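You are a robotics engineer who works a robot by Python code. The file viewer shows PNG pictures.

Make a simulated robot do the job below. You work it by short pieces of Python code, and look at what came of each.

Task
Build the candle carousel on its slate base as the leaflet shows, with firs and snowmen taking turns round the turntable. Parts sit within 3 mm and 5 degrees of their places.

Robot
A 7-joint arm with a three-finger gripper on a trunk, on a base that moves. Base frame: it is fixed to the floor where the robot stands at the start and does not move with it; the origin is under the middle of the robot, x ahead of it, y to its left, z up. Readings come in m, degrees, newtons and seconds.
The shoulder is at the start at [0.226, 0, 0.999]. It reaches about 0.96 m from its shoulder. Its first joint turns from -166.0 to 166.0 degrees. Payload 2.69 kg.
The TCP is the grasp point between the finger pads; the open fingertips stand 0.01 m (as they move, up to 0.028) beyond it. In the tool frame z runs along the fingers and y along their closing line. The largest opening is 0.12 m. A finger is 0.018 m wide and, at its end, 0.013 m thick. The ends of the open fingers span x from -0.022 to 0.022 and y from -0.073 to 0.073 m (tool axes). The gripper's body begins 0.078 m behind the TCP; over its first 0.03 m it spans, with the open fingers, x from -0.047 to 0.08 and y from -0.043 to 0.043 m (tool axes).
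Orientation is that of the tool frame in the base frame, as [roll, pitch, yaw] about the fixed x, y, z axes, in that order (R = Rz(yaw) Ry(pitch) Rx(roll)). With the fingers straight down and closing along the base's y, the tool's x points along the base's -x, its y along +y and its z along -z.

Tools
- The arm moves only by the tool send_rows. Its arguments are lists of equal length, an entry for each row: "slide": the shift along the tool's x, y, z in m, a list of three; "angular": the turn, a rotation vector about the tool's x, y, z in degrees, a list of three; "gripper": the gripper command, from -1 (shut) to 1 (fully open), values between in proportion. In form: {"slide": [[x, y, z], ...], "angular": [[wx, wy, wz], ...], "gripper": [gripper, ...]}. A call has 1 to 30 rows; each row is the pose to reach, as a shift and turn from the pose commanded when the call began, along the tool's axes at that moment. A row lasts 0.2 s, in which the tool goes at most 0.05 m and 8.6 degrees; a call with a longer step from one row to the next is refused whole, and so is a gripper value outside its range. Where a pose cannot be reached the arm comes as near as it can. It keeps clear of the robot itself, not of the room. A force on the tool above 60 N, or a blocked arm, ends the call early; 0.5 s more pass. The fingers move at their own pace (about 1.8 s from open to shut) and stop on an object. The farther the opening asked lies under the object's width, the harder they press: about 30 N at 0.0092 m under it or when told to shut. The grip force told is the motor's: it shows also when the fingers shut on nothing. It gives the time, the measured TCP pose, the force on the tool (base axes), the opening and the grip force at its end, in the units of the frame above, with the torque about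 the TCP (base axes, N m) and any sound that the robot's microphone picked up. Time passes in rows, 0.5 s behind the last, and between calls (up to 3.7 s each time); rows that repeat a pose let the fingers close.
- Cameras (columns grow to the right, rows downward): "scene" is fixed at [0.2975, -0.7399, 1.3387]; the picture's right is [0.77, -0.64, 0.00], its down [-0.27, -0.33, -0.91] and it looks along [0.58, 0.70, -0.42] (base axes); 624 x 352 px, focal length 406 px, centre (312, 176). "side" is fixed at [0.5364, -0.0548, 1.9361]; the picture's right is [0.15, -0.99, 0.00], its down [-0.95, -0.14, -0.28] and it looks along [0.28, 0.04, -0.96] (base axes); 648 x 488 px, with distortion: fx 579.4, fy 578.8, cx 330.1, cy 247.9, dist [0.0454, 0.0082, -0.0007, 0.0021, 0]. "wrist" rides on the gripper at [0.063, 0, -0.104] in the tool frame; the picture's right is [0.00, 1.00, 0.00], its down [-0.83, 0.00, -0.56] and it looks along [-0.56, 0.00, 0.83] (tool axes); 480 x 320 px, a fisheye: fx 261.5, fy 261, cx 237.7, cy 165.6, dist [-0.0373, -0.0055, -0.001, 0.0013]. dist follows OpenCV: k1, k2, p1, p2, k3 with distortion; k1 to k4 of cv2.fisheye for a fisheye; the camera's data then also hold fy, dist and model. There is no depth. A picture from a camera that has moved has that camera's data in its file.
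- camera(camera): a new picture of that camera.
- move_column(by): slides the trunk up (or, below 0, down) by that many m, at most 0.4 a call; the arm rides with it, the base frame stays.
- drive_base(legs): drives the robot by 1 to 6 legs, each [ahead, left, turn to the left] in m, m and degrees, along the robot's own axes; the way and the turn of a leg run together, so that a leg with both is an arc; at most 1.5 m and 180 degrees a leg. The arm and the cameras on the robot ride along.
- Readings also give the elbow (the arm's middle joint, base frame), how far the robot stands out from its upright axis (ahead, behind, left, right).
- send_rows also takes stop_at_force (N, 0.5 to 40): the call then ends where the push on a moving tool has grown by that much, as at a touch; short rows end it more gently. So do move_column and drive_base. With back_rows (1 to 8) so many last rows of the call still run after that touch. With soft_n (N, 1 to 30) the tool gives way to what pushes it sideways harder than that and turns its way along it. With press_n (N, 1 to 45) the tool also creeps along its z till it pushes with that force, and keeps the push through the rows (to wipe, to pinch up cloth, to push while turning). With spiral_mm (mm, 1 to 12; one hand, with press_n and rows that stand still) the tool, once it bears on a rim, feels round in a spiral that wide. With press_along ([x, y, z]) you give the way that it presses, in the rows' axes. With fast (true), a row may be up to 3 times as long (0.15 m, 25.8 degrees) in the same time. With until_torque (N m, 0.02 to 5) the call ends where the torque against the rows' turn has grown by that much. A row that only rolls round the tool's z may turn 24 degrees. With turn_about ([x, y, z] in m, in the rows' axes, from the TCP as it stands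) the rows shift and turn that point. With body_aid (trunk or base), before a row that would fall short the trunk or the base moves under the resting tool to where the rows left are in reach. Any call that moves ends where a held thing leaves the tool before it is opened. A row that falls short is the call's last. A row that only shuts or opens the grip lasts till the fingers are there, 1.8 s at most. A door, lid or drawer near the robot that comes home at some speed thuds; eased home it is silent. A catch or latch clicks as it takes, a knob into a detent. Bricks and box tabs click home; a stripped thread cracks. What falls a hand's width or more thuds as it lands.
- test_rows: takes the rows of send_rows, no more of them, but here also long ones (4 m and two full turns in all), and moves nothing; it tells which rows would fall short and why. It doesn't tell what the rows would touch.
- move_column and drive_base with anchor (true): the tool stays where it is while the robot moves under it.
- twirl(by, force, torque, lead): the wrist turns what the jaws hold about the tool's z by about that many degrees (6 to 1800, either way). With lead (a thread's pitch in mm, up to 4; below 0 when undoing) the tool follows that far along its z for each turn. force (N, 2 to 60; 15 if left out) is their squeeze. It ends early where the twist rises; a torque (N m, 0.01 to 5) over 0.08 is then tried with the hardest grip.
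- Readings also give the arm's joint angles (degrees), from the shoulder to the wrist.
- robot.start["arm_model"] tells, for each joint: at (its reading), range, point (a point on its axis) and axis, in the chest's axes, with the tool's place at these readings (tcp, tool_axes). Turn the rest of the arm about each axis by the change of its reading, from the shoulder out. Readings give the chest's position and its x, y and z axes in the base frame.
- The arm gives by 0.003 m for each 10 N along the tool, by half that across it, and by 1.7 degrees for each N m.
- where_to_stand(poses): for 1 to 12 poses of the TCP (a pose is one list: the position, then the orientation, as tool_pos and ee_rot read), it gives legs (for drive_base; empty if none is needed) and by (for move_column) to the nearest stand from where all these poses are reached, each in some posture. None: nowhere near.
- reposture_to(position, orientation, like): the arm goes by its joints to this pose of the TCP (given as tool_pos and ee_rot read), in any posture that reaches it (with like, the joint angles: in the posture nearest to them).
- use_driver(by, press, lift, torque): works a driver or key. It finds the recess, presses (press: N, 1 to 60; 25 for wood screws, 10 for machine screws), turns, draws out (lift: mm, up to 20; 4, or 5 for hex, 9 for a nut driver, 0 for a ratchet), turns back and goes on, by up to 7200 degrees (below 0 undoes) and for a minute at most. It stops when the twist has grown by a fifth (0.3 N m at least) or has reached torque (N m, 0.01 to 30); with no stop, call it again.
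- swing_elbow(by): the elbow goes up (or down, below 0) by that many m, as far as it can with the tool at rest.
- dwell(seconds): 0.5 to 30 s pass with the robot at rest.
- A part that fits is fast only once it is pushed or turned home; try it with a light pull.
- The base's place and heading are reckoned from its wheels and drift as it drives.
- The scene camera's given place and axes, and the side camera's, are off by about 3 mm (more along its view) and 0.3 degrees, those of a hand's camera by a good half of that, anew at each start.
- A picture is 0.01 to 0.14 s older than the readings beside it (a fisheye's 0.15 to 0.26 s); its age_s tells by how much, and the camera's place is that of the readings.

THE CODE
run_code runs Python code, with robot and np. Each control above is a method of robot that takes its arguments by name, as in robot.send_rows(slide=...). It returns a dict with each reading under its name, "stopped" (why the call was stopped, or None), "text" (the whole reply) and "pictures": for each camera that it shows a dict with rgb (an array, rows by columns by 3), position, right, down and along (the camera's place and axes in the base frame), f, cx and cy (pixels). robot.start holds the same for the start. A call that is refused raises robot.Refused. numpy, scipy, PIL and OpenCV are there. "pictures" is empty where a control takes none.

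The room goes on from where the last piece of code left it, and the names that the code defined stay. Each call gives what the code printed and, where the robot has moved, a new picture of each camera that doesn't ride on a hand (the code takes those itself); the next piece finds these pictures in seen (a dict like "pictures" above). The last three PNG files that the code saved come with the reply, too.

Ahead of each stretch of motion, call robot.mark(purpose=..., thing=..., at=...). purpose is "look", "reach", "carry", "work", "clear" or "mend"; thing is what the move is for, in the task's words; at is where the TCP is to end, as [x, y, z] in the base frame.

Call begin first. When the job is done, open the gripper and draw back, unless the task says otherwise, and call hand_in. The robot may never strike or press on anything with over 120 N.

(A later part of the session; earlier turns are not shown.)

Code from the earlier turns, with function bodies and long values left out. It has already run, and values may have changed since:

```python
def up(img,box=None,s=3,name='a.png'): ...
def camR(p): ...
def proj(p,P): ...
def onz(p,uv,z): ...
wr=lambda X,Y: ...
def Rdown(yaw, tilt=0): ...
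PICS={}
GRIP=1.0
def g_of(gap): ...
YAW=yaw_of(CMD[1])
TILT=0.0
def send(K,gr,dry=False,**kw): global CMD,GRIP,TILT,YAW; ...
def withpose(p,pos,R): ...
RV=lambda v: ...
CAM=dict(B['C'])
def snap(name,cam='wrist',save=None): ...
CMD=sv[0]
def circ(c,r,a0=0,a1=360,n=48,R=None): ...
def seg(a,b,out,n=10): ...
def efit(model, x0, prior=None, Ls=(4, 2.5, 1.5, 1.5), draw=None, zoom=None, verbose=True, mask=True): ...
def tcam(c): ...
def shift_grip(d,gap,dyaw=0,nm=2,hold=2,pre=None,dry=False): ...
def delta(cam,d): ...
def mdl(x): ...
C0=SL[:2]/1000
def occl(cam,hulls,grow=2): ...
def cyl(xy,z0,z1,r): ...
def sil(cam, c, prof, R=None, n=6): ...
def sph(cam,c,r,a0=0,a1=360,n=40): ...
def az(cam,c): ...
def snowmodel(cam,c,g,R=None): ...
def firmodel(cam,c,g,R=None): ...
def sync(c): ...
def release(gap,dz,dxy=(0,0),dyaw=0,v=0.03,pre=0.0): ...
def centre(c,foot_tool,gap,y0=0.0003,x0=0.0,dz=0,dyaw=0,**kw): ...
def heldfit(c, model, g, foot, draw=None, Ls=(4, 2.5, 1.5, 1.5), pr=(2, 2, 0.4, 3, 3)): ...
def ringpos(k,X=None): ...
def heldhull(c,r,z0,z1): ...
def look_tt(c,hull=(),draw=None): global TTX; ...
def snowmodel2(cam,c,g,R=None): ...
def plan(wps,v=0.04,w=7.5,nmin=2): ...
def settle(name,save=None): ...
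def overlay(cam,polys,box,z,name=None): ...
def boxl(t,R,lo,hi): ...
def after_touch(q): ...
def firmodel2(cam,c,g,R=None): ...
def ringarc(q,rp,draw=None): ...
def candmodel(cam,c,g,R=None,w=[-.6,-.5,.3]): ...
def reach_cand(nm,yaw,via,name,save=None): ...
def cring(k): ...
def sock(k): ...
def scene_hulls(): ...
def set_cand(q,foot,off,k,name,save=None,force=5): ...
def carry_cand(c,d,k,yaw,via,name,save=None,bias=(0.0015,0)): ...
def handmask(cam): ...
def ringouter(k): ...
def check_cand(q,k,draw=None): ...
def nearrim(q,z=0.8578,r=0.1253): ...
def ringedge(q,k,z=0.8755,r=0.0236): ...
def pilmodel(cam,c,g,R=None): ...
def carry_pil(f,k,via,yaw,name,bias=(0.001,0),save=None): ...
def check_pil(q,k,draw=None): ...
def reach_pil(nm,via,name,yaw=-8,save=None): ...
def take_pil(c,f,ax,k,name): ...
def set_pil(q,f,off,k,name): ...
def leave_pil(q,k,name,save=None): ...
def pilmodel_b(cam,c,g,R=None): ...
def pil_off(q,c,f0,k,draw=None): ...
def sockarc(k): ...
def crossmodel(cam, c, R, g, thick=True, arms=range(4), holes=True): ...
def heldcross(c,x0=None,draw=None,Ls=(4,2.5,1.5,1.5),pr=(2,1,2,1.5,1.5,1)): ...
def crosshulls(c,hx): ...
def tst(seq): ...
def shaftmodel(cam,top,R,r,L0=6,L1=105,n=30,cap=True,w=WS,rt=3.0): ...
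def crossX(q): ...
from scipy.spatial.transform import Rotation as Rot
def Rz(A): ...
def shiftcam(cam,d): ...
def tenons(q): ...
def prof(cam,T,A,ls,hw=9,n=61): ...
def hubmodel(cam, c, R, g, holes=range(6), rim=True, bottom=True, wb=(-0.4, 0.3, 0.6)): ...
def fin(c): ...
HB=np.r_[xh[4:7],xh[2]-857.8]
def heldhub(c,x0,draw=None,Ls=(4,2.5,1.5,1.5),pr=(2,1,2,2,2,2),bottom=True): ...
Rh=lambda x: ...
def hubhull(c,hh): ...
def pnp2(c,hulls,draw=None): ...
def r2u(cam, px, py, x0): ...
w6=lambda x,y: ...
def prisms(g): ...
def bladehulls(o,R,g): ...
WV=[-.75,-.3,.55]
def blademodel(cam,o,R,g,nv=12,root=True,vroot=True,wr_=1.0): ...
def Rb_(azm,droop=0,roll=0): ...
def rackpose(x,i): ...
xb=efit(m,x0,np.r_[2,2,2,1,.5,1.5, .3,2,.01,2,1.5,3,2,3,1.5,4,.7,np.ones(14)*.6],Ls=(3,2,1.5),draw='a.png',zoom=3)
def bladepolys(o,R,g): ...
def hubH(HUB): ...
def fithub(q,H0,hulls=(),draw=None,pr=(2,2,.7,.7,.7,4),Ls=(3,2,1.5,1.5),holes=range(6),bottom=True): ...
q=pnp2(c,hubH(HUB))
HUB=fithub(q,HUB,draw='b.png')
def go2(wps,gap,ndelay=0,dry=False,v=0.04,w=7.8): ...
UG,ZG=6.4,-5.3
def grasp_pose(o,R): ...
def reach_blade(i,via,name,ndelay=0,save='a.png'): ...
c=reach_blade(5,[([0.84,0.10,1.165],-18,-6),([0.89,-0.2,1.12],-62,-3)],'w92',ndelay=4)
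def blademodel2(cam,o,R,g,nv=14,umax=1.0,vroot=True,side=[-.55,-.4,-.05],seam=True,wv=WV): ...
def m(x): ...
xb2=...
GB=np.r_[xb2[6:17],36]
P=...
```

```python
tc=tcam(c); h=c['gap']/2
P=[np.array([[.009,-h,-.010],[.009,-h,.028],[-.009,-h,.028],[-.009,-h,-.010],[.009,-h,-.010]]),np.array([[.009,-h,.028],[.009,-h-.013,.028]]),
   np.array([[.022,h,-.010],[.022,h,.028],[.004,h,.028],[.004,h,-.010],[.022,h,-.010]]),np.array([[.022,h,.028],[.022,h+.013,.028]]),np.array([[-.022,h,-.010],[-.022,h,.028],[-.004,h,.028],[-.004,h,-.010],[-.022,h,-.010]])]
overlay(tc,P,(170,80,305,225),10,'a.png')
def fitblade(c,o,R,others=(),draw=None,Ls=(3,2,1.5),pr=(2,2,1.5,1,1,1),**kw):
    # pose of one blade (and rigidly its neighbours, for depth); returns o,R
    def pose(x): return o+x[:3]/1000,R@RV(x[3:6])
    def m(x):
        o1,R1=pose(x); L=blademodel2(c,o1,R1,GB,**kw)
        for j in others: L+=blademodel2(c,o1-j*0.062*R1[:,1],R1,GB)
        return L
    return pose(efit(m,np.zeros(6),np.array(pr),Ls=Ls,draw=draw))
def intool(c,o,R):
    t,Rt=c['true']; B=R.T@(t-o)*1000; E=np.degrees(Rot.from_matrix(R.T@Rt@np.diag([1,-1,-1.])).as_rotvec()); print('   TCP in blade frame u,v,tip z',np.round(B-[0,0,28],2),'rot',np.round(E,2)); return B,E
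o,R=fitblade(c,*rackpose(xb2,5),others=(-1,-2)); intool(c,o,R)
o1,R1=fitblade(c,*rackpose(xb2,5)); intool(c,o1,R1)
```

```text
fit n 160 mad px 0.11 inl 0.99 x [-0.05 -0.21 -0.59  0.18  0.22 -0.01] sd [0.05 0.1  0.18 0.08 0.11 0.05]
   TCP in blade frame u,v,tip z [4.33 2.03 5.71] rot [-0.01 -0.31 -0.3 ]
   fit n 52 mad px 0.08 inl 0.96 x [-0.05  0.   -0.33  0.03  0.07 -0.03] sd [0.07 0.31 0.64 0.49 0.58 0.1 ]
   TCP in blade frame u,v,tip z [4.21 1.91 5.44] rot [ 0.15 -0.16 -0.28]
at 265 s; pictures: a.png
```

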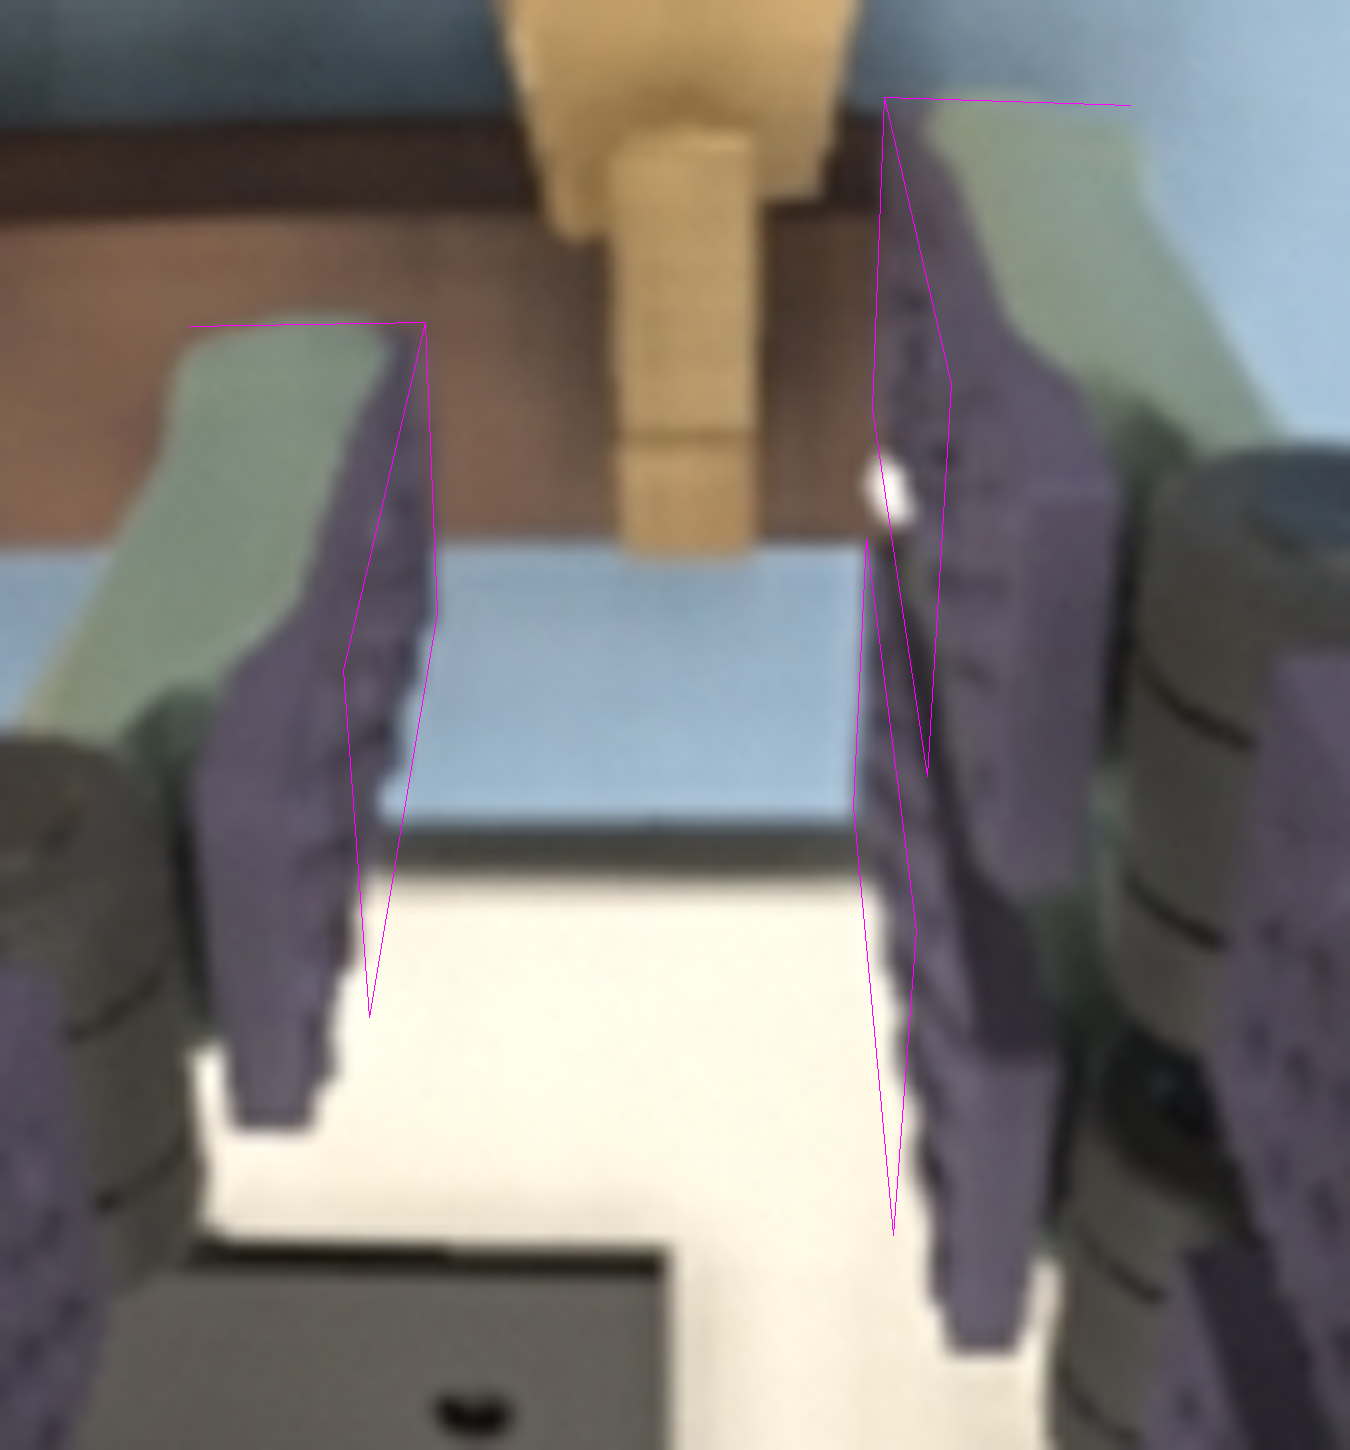

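```python
UG,ZG=6.3,-5.2
def to_root(c,o,R,name,ug=None,zg=None,vg=0.0,gain=1.0):
    B,E=intool(c,o,R); d=R@np.array([((UG if ug is None else ug)-B[0])*gain,(vg-B[1])*gain,28+(ZG if zg is None else zg)-B[2]])/1000; sync(c)
    K=plan([(CMD[0]+d,YAW-E[2],TILT)],v=0.008); send(K,[GRIP]*len(K)); return settle(name)
c=to_root(c,o,R,'w93'); o,R=fitblade(c,o,R,others=(-1,-2),draw='b.png'); B,E=intool(c,o,R); up(c['rgb'],(150,60,330,200),8,'a.png')
```

```text
TCP in blade frame u,v,tip z [4.33 2.03 5.71] rot [-0.01 -0.31 -0.3 ]
t 266.2 stop None p [0.9197, -0.4545, 0.9193] rot [-179.9, 2.2, 82.8] F [0.2, 0.5, 0.4] M [-0.02, -0.02, -0.02] gap 0.0243 gf 0.0 q [35.6, 100.0, 87.7, 53.0, -98.0, -96.1, 33.3] chest z 1.0379
    joints allow a turn about the tool's z of: [130.0, -210.0]
    meas-cmd mm [ 0.4 -1.3 -0.8] deg [-0.09  0.11 -0.18]
    rest F [-0.13, 0.24, -0.21] gap 0.0243
     w93 est-cmd mm [-0.3 -1.5 -0.5] deg [-0.14  0.14 -0.09]
   fit n 161 mad px 0.11 inl 0.98 x [-0.04 -0.6  -0.83 -0.06 -0.05 -0.05] sd [0.05 0.1  0.17 0.07 0.1  0.05]
   TCP in blade frame u,v,tip z [ 5.35  0.07 -4.9 ] rot [-0.   -0.23  0.25]
at 267 s; pictures: scene, side, b.png, a.png
```

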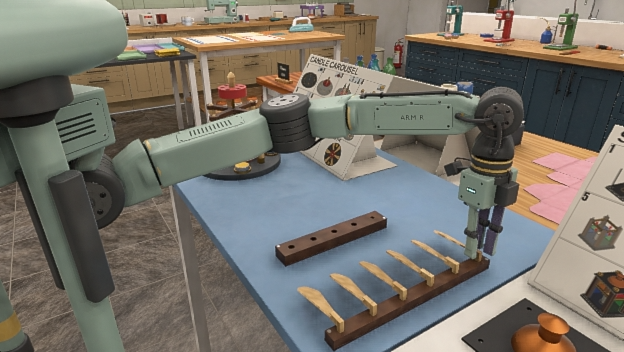

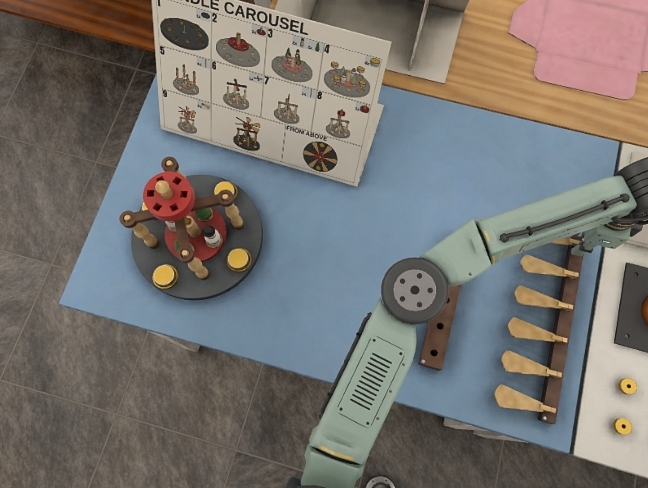

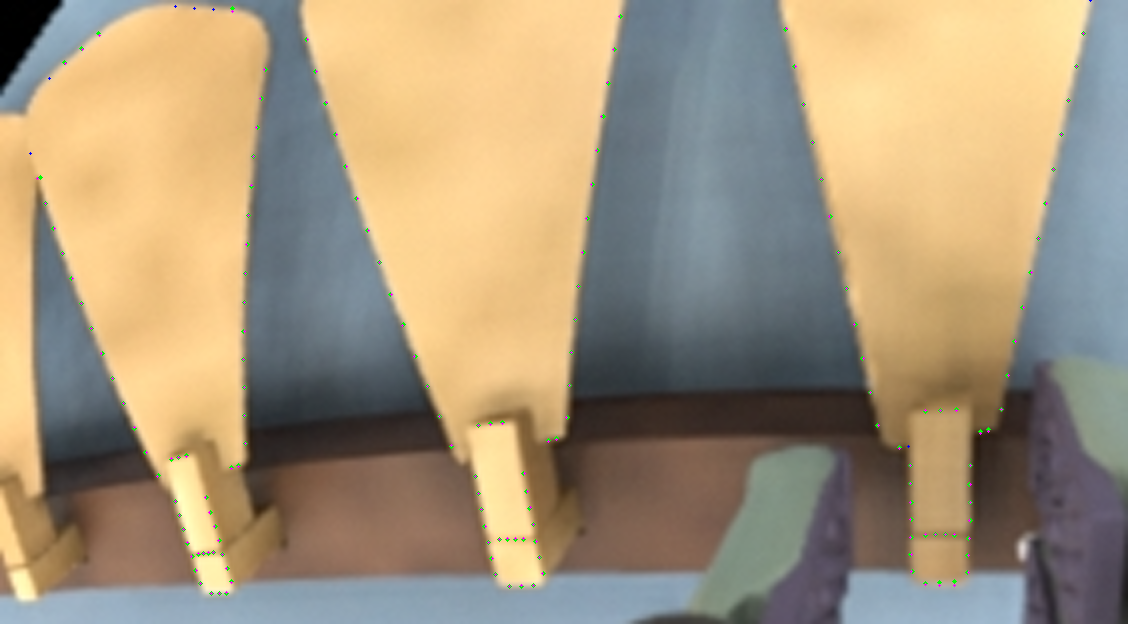

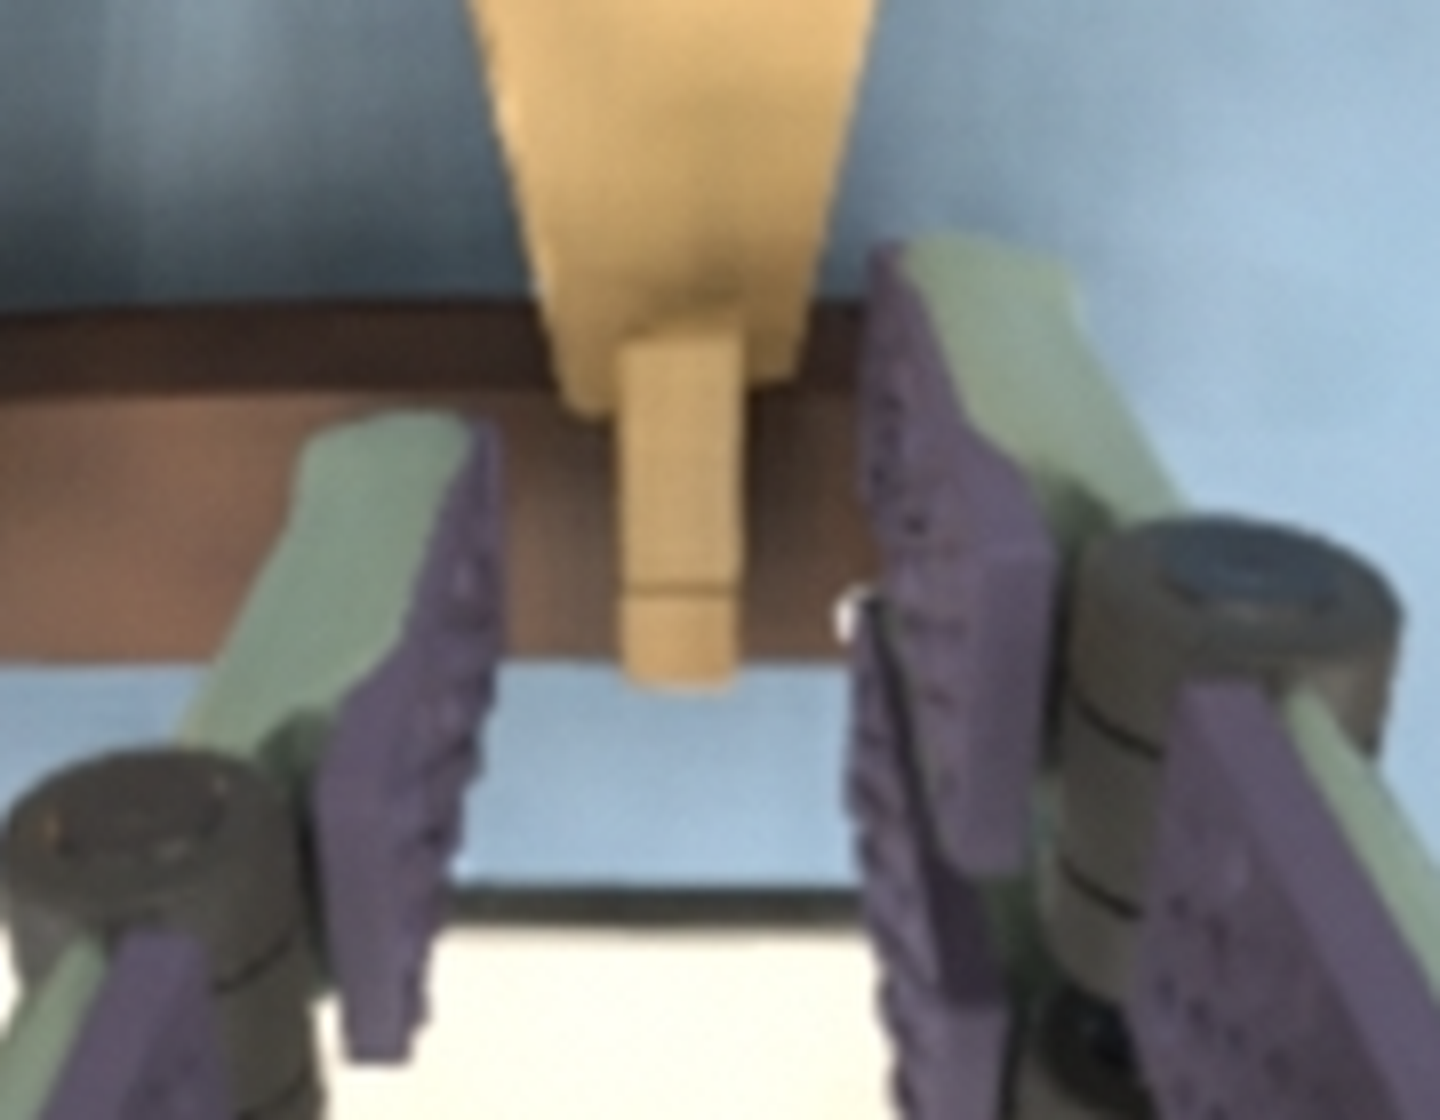

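```python
def close_blade(c,o,R,name,ug=None,zg=None,vg=0.0,others=()):
    B,E=intool(c,o,R); d=np.array([(UG if ug is None else ug)-B[0],vg-B[1],28+(ZG if zg is None else zg)-B[2]]); sync(c)
    small=np.all(np.abs(d)<[0.45,0.6,0.7])
    shift_grip(np.zeros(3) if small else R@d/1000,0.0,nm=0 if small else 2,hold=2)
    c=snap(name); o,R=fitblade(c,o,R,draw='b.png',pr=(2,2,.5,1,1,1),vroot=False); B,E=intool(c,o,R); up(c['rgb'],(150,60,330,200),8,'a.png'); return c,o,R
c,o,R=close_blade(c,o,R,'w94')
```

```text
TCP in blade frame u,v,tip z [ 5.35  0.07 -4.9 ] rot [-0.   -0.23  0.25]
t 268.2 stop None p [0.9209, -0.4531, 0.9201] rot [-179.9, 2.2, 82.8] F [-0.8, 0.7, 0.1] M [-0.03, -0.01, 0.0] gap 0.0081 gf 29.4 q [35.5, 100.0, 87.6, 53.0, -98.0, -96.1, 33.4] chest z 1.0379
    mean force: [-0.24, -0.08, -0.06] | joints allow a turn about the tool's z of: [130.0, -210.0]
    meas-cmd mm [1.7 0.7 0.9] deg [-0.09  0.11 -0.18]
     w94 est-cmd mm [0.7 0.1 1. ] deg [-0.1   0.17 -0.14]
   fit n 29 mad px 0.08 inl 0.97 x [ 0.58  0.42  0.23 -0.5   0.28  0.15] sd [0.14 0.27 0.44 0.65 0.64 0.13]
   TCP in blade frame u,v,tip z [ 5.88 -0.39 -4.42] rot [ 0.53 -0.56  0.07]
at 268 s; pictures: scene, side, b.png, a.png
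```

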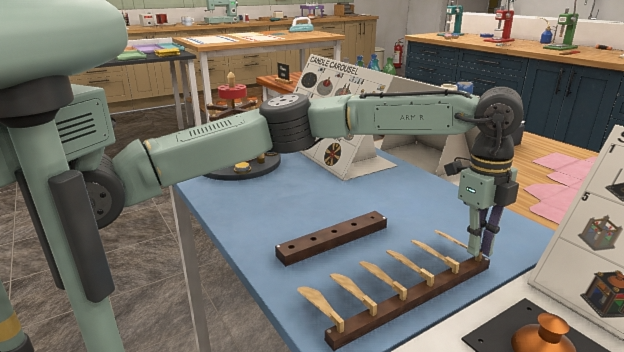

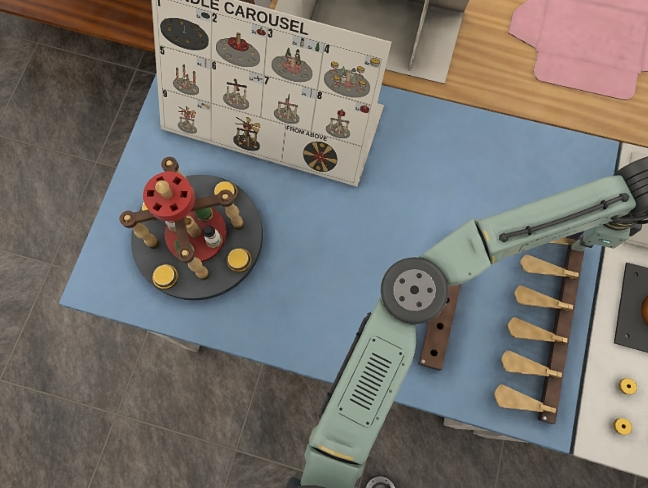

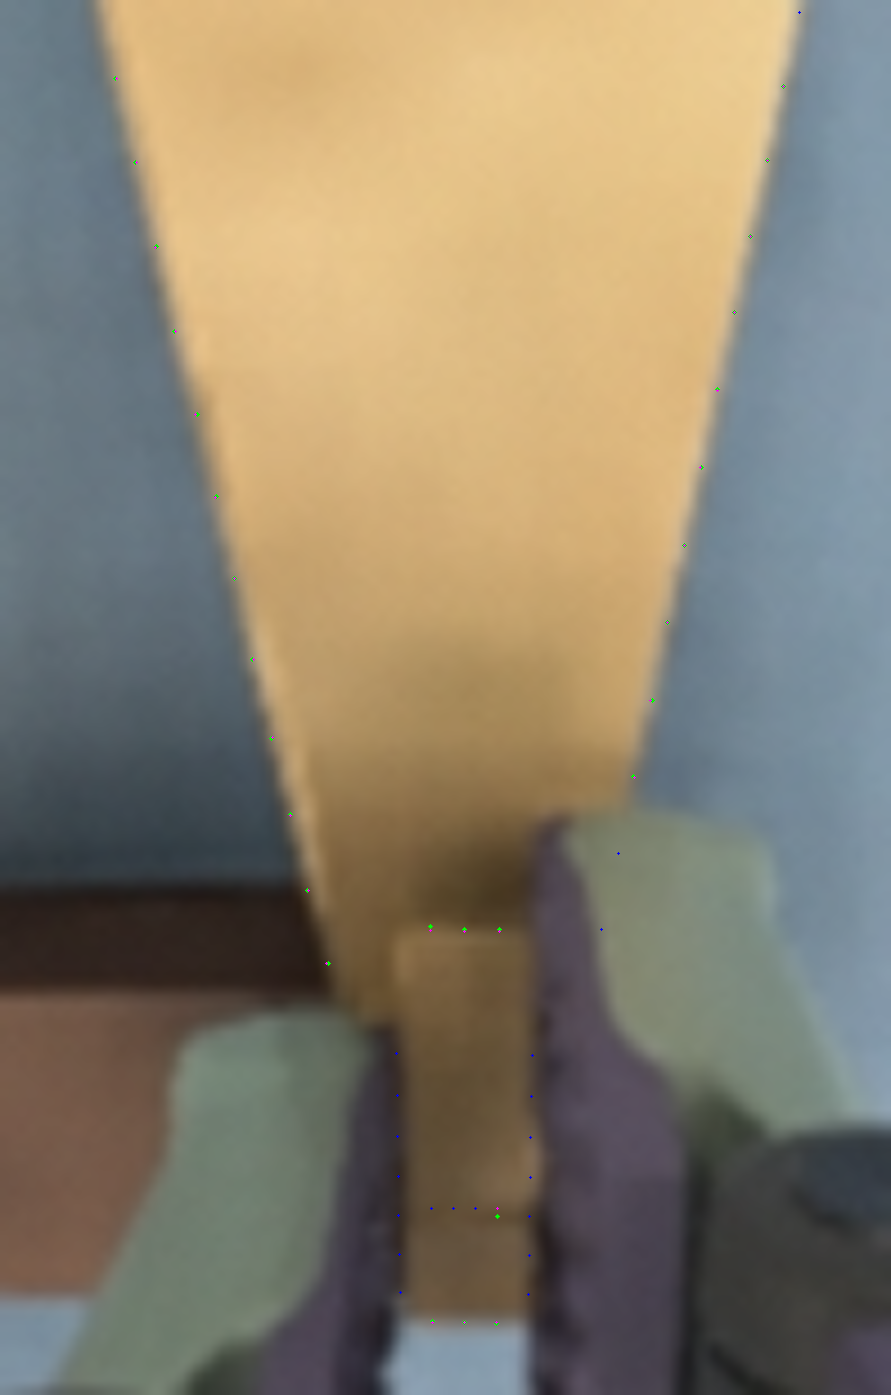

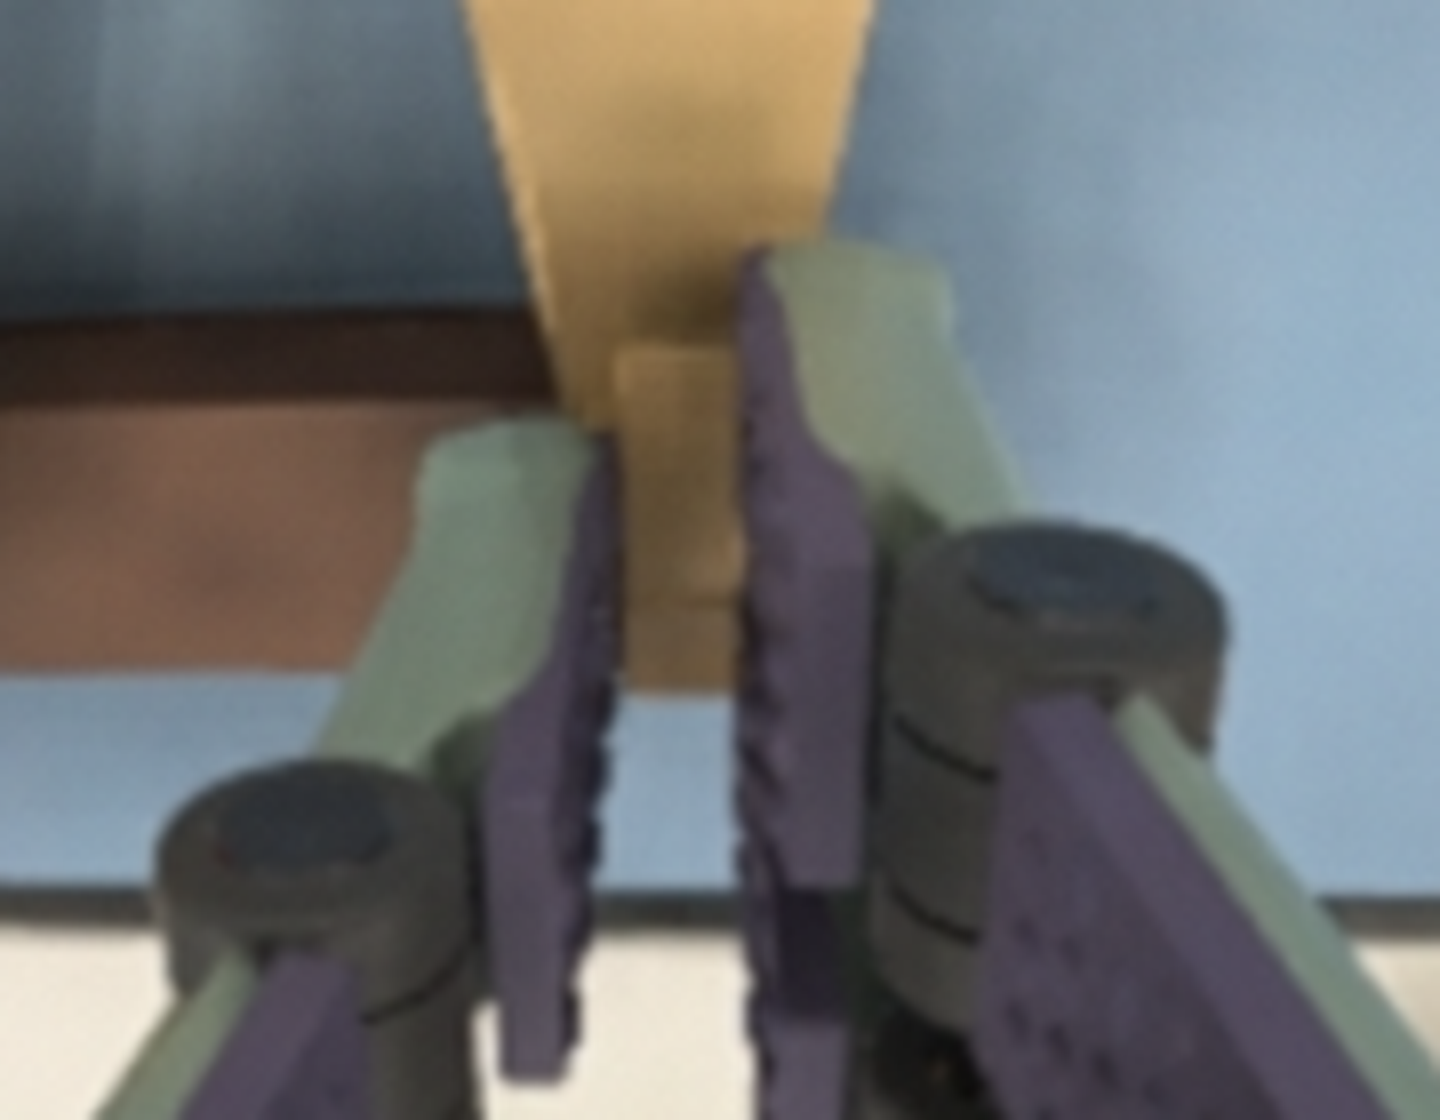

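```python
DT=np.diag([1,-1,-1.])
def heldblade(c,hb0,draw=None,pr=(1.5,.7,.4,.25,.7,1),Ls=(2.5,1.5,1.5),wv=WV):
    # hb = [origin (mm) in the upright tool frame (u,v,up), small rotation]
    tc=tcam(c); k=withpose(tc,DT@tc['position'],DT@camR(tc))
    x=efit(lambda x:blademodel2(k,x[:3]/1000,RV(x[3:]),GB,vroot=False,wv=wv,seam=False),hb0,np.array(pr),Ls=Ls,draw=draw); return x
def bladeworld(c,hb):
    t,R=c['true']; return t+R@DT@hb[:3]/1000,R@DT@RV(hb[3:])
def hole(H,k):
    R=Rh(H)@RV([0,0,60*k]); return H[:3]/1000+R[:,0]*HB[1]/1000,R
def sidehub(H,name,placed=(),draw=None):
    sd=snap(name,'side'); sd=shiftcam(sd,[0.29,0.34]); hl=[]
    for k in placed: 
        p,R=hole(H,k); hl+=bladehulls(p+R[:,2]*SEAT,R,GB)
    return fithub(sd,H,hl,draw=draw,pr=(2,2,.1,.1,.1,6),Ls=(2.5,1.5,1.2),bottom=False)
SEAT=0.020; LP=0.0385
t,Rt=c['true']; hb=heldblade(c,np.r_[-5.9,0.1,-23.2,0,0.23,-0.1])
Hs=sidehub(HUB,'sd6',draw='c.png'); print(Hs-HUB)
def carry_blade(hb,H,k,via,yaw_branch,name,bias=(0,0,0),save='a.png'):
    p,R=hole(H,k); azm=np.degrees(np.arctan2(R[1,0],R[0,0])); yw=azm-180-hb[5]; yw+=360*round((yaw_branch-yw)/360); tl=hb[4]
    tg=p+[0,0,LP+0.004]-Rdown(yw,tl)@DT@hb[:3]/1000-np.array(bias)
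    robot.mark(purpose='carry',thing='blade',at=list(np.round(tg-[0,0,LP+0.004-SEAT],3)))
    p0=CMD[0].copy(); wps=[(p0+[0,0,0.03],YAW,TILT)]+[(a,b if b is not None else yw,tl) for a,b in via]+[(tg+[0,0,0.010],yw,tl),(tg,yw,tl)]
    tx=go2(wps,0,dry=True); print(np.round(tg,4),yw,tl,len(plan(wps,0.04,7.8))); assert 'every' in tx,tx
    go2(wps,0); return settle(name,save=save)
print(np.round(Rdown(-23,1.0)@DT@RV([0,1.0,0]),3))
```

```text
fit n 28 mad px 0.06 inl 1.0 x [ -5.83   0.11 -23.04  -0.05   0.21  -0.08] sd [0.21 0.12 0.35 0.23 0.37 0.12]
   fit n 140 mad px 0.06 inl 0.99 x [ 836.78  257.25 1083.09   -0.2     0.27   36.96] sd [0.09 0.08 0.1  0.1  0.1  0.21]
[-0.2032 -0.1098 -0.0035 -0.0291  0.0001  0.0585]
[[-0.921 -0.391 -0.   ]
 [ 0.391 -0.921 -0.   ]
 [-0.     0.     1.   ]]
at 268 s; pictures: c.png
```

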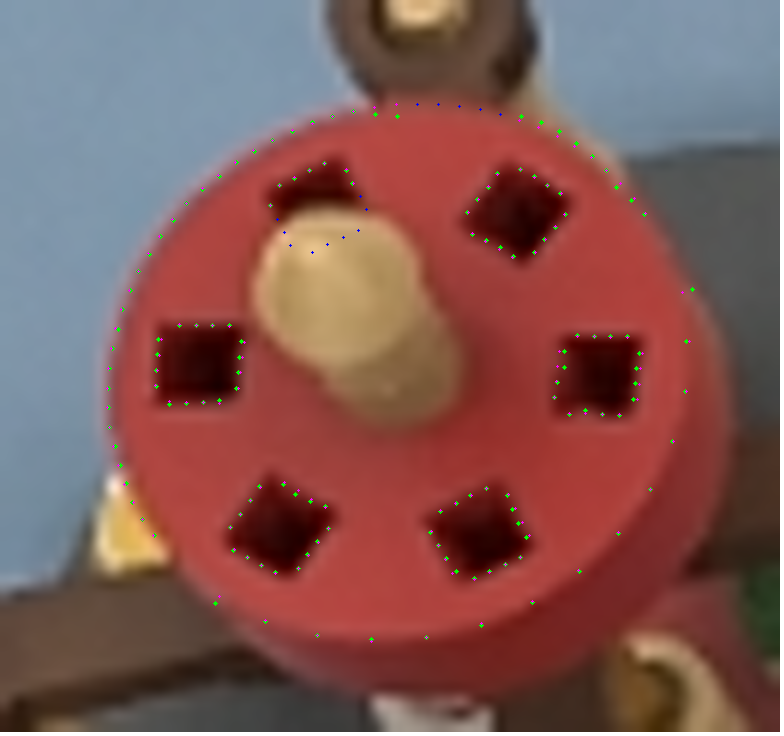

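```python
sync(c)
c=carry_blade(hb,HUB,2,[([0.90,-0.33,1.06],-85),([0.83,-0.02,1.155],-45),([0.79,0.20,1.162],None)],-23,'w95')
snap('sc7','scene'); up(PICS['sc7']['rgb'],(180,30,280,130),12,'b.png')
```

```text
[0.8077 0.27   1.1487] -23.027312210995547 0.20910183821713754 24
t 273.5 stop None p [0.811, 0.2695, 1.1469] rot [-179.8, 0.0, 156.7] F [0.0, 0.2, -0.4] M [-0.01, 0.02, 0.01] gap 0.0081 gf 30.0 q [-52.5, 119.1, 72.5, 70.3, -114.0, -114.5, 21.1] chest z 1.0379
    joints allow a turn about the tool's z of: [150.0, -190.0]
    meas-cmd mm [ 3.3 -0.5 -1.8] deg [-0.27 -0.11 -0.27]
    rest F [-0.26, 0.14, -0.26] gap 0.0081
     w95 est-cmd mm [ 2.9 -0.4 -1.2] deg [-0.22 -0.06 -0.16]
at 274 s; pictures: scene, side, a.png, b.png
```

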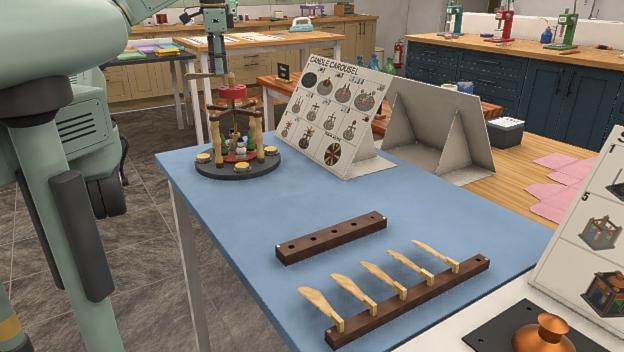

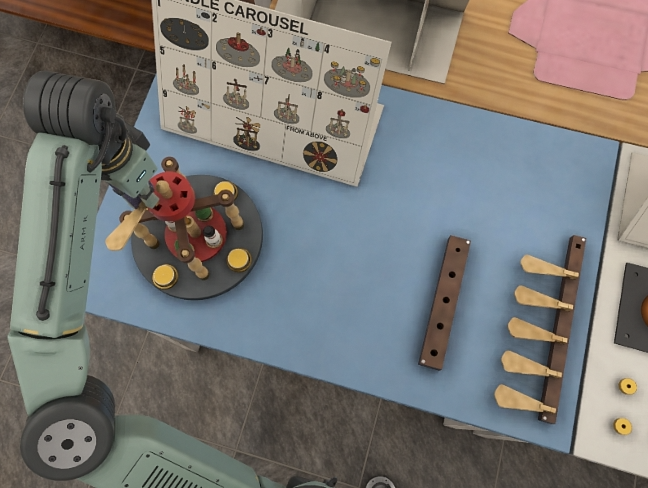

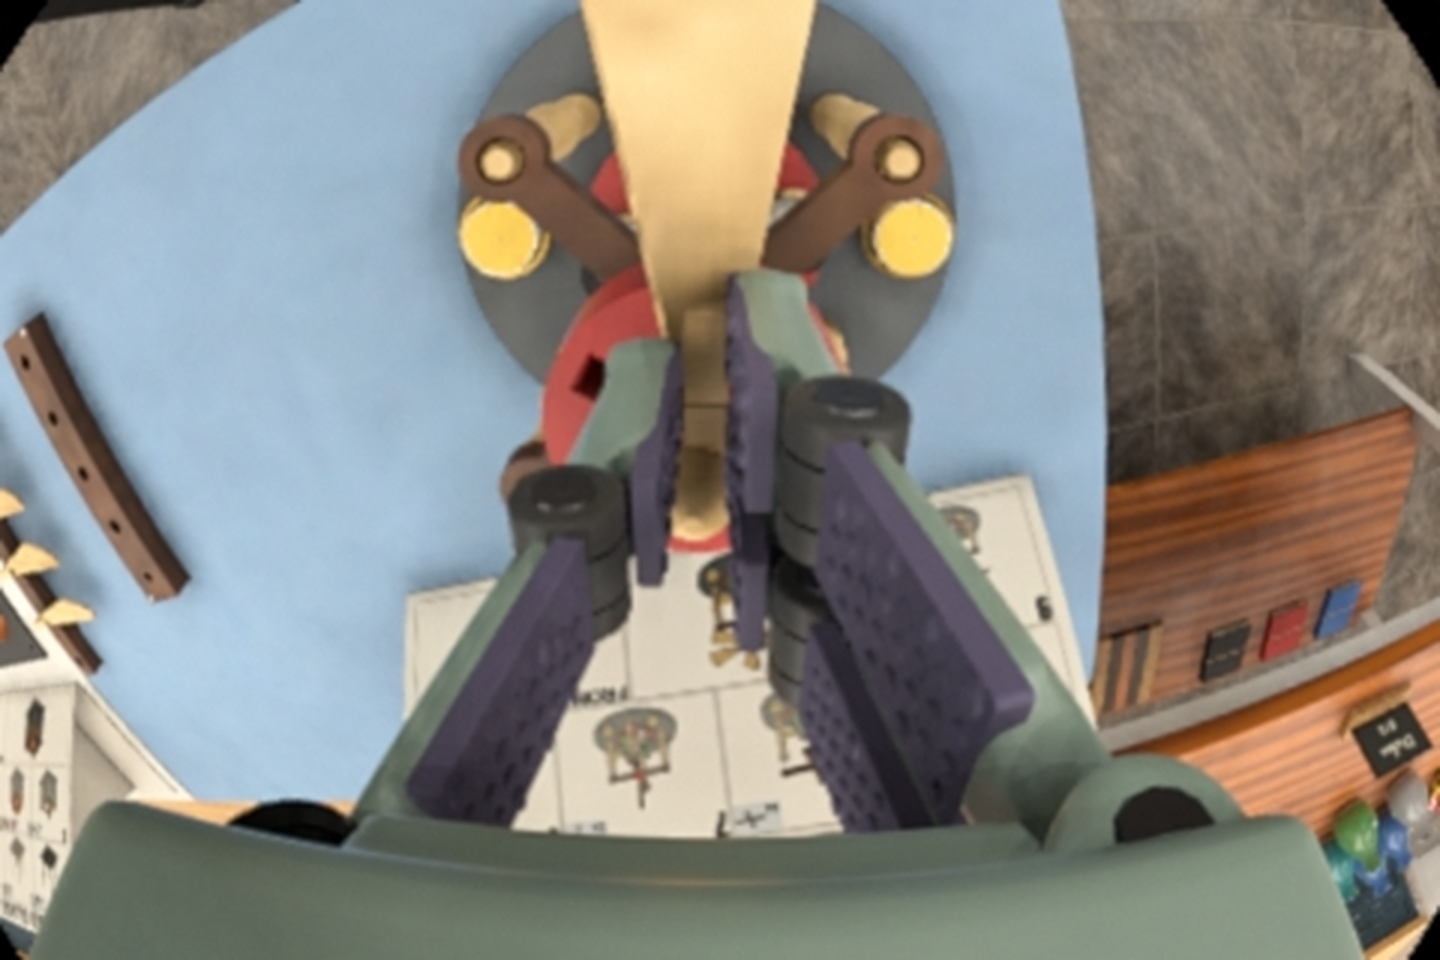

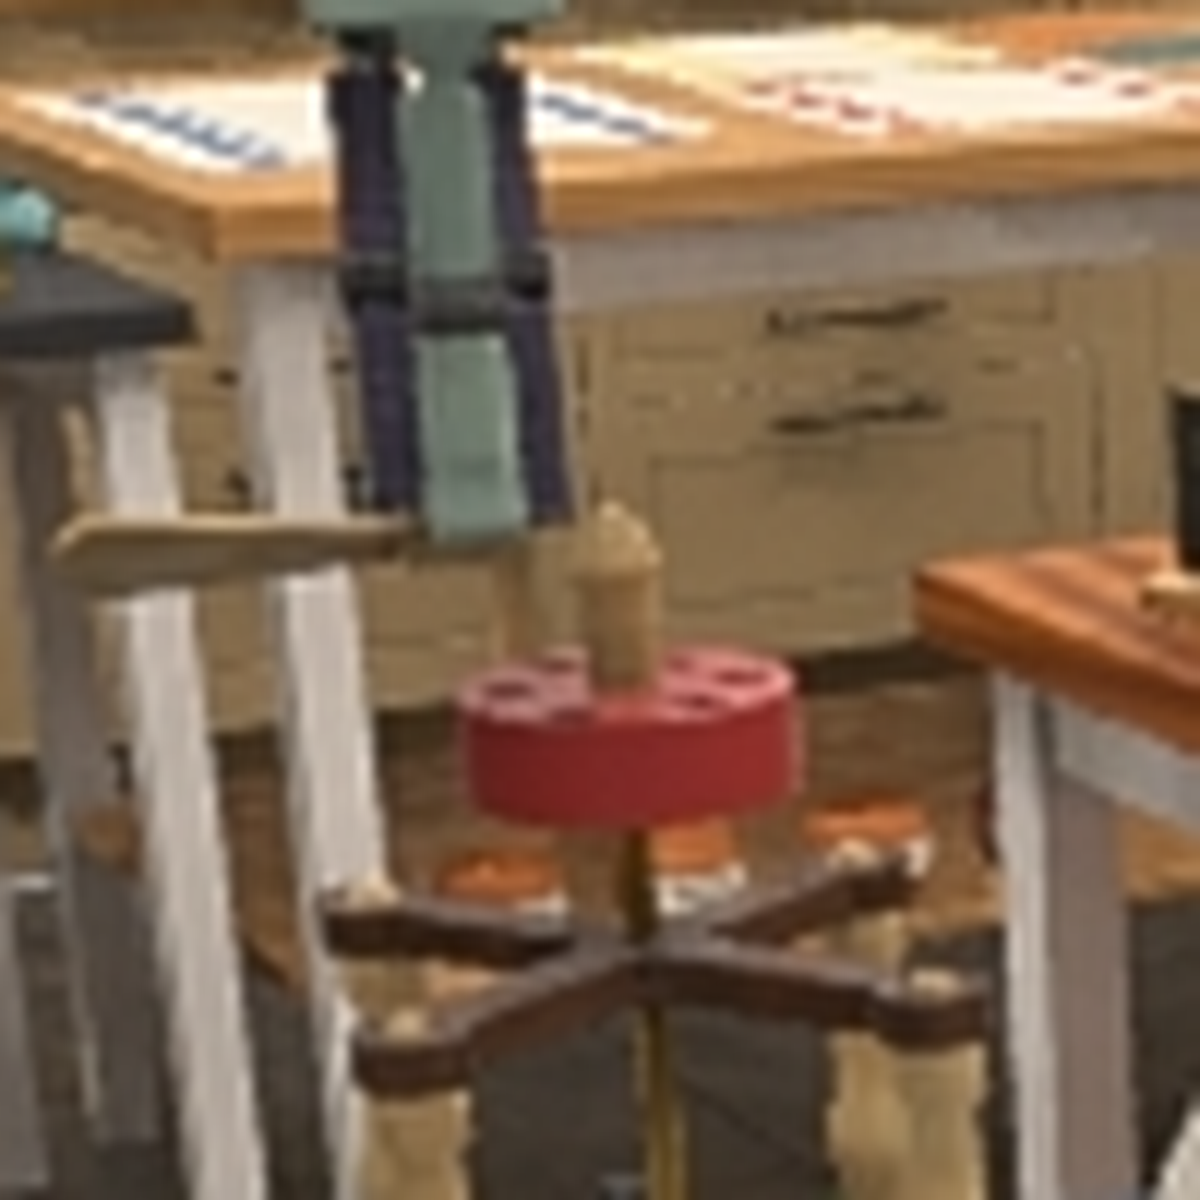

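```python
def handhulls(c):
    t,R=c['true']; h=c['gap']/2; H=[]
    for sg,xw in((-1,.0095),(1,.0225)):
        for box in ([(h,.028),(h+.0135,.028),(h,-.016),(h+.015,-.016)],[(h,-.014),(h+.021,-.014),(h+.021,-.03),(h,-.03)],[(h+.002,-.024),(h+.016,-.024),(.02,-.08),(.04,-.08)]):
            H.append(t+np.array([[x,sg*y,z] for x in(-xw,xw) for y,z in box])@R.T)
    H.append(t+np.array([[x,y,z] for x in(-.03,.03) for y in(-.045,.045) for z in(-.076,-.25)])@R.T)
    H.append(t+np.array([[x,y,z] for x in(.02,.09) for y in(-.016,.016) for z in(-.095,-.16)])@R.T)
    return H
def placedhulls(H,placed):
    hl=[]
    for k in placed:
        p,R=hole(H,k); hl+=bladehulls(p+R[:,2]*SEAT,R@RV([0,2,0]),GB)
    return hl
PLACED=[]
def look_hole(c,hb,H,k,name,draw='b.png',wv=[-.6,-.4,.2]):
    hb=heldblade(c,hb,wv=wv); bh=bladehulls(*bladeworld(c,hb),GB); ph=placedhulls(H,PLACED)
    q=pnp2(c,hubH(H)+bh+ph)
    sd=shiftcam(snap('s'+name,'side'),[0.29,0.34])
    a=dict(q); a['occ']=occl(q,fin(H[:3]/1000)+bladehulls(*bladeworld(q,hb),GB)+ph,2); sd['occ']=occl(sd,fin(H[:3]/1000)+bladehulls(*bladeworld(q,hb),GB)+ph+handhulls(q),1)
    def m(x): return hubmodel(delta(a,np.r_[x[6:9],0,0,0]),x[:3]/1000,Rh(x),HB,wb=(-.3,.5,.5),bottom=False)+hubmodel(sd,x[:3]/1000,Rh(x),HB,wb=(-.3,.5,.5),bottom=False)
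    x=efit(m,np.r_[H,0,0,0],np.array([1,1,.2,.2,.2,4,.3,.3,.3]),Ls=(3,2,1.5,1.2),draw=draw)
    q=delta(q,np.r_[x[6:9],0,0,0]); CAM[name]=q; H=x[:6]
    o,R=bladeworld(q,hb); p,Rk=hole(H,k); off=Rk.T@(o-R[:,2]*LP-p)*1000; E=np.degrees(Rot.from_matrix(Rk.T@R).as_rotvec())
    print('   hub off',np.round(H[:2]-C0*1000,2),'phase',round(H[5],2),'| peg off u,v,z',np.round(off,2),'rot',np.round(E,2),'root above hub',round((Rk.T@(o-p))[2]*1000,2))
    return q,hb,H,off,E
LP=0.034
q,hb,H,off,E=look_hole(c,hb,HUB,2,'w95')
o,R=bladeworld(q,hb); u=proj(CAM['sc7'],o)[0].astype(int); g=GB.copy(); g[11]=34
overlay(CAM['sc7'],bladepolys(o,R,g)+[circ(H[:3]/1000,0.038)[0]],(u[0]-20,u[1]-15,u[0]+30,u[1]+30),24,'a.png')
```

```text
fit n 27 mad px 0.12 inl 0.93 x [ -5.87   0.06 -22.79  -0.12   0.2    0.01] sd [0.25 0.12 0.37 0.24 0.48 0.13]
   fit n 84 mad px 0.1 inl 0.96 x [-0.61  2.24 -0.01 -0.   -0.08 -0.06] sd [0.14 0.15 0.19 0.04 0.04 0.04]
   true-cmd mm [ 2.26  1.86 -1.22]
   fit n 94 mad px 0.08 inl 0.96 x [ 836.84  257.19 1083.1    -0.2     0.3    37.04    0.09    0.06    0.  ] sd [0.12 0.12 0.18 0.19 0.17 0.25 0.16 0.2  0.26]
   hub off [0.71 0.66] phase 37.04 | peg off u,v,z [-1.7  -2.86  7.55] rot [-0.28  0.4  -0.27] root above hub 41.55
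at 274 s; pictures: b.png, a.png
```

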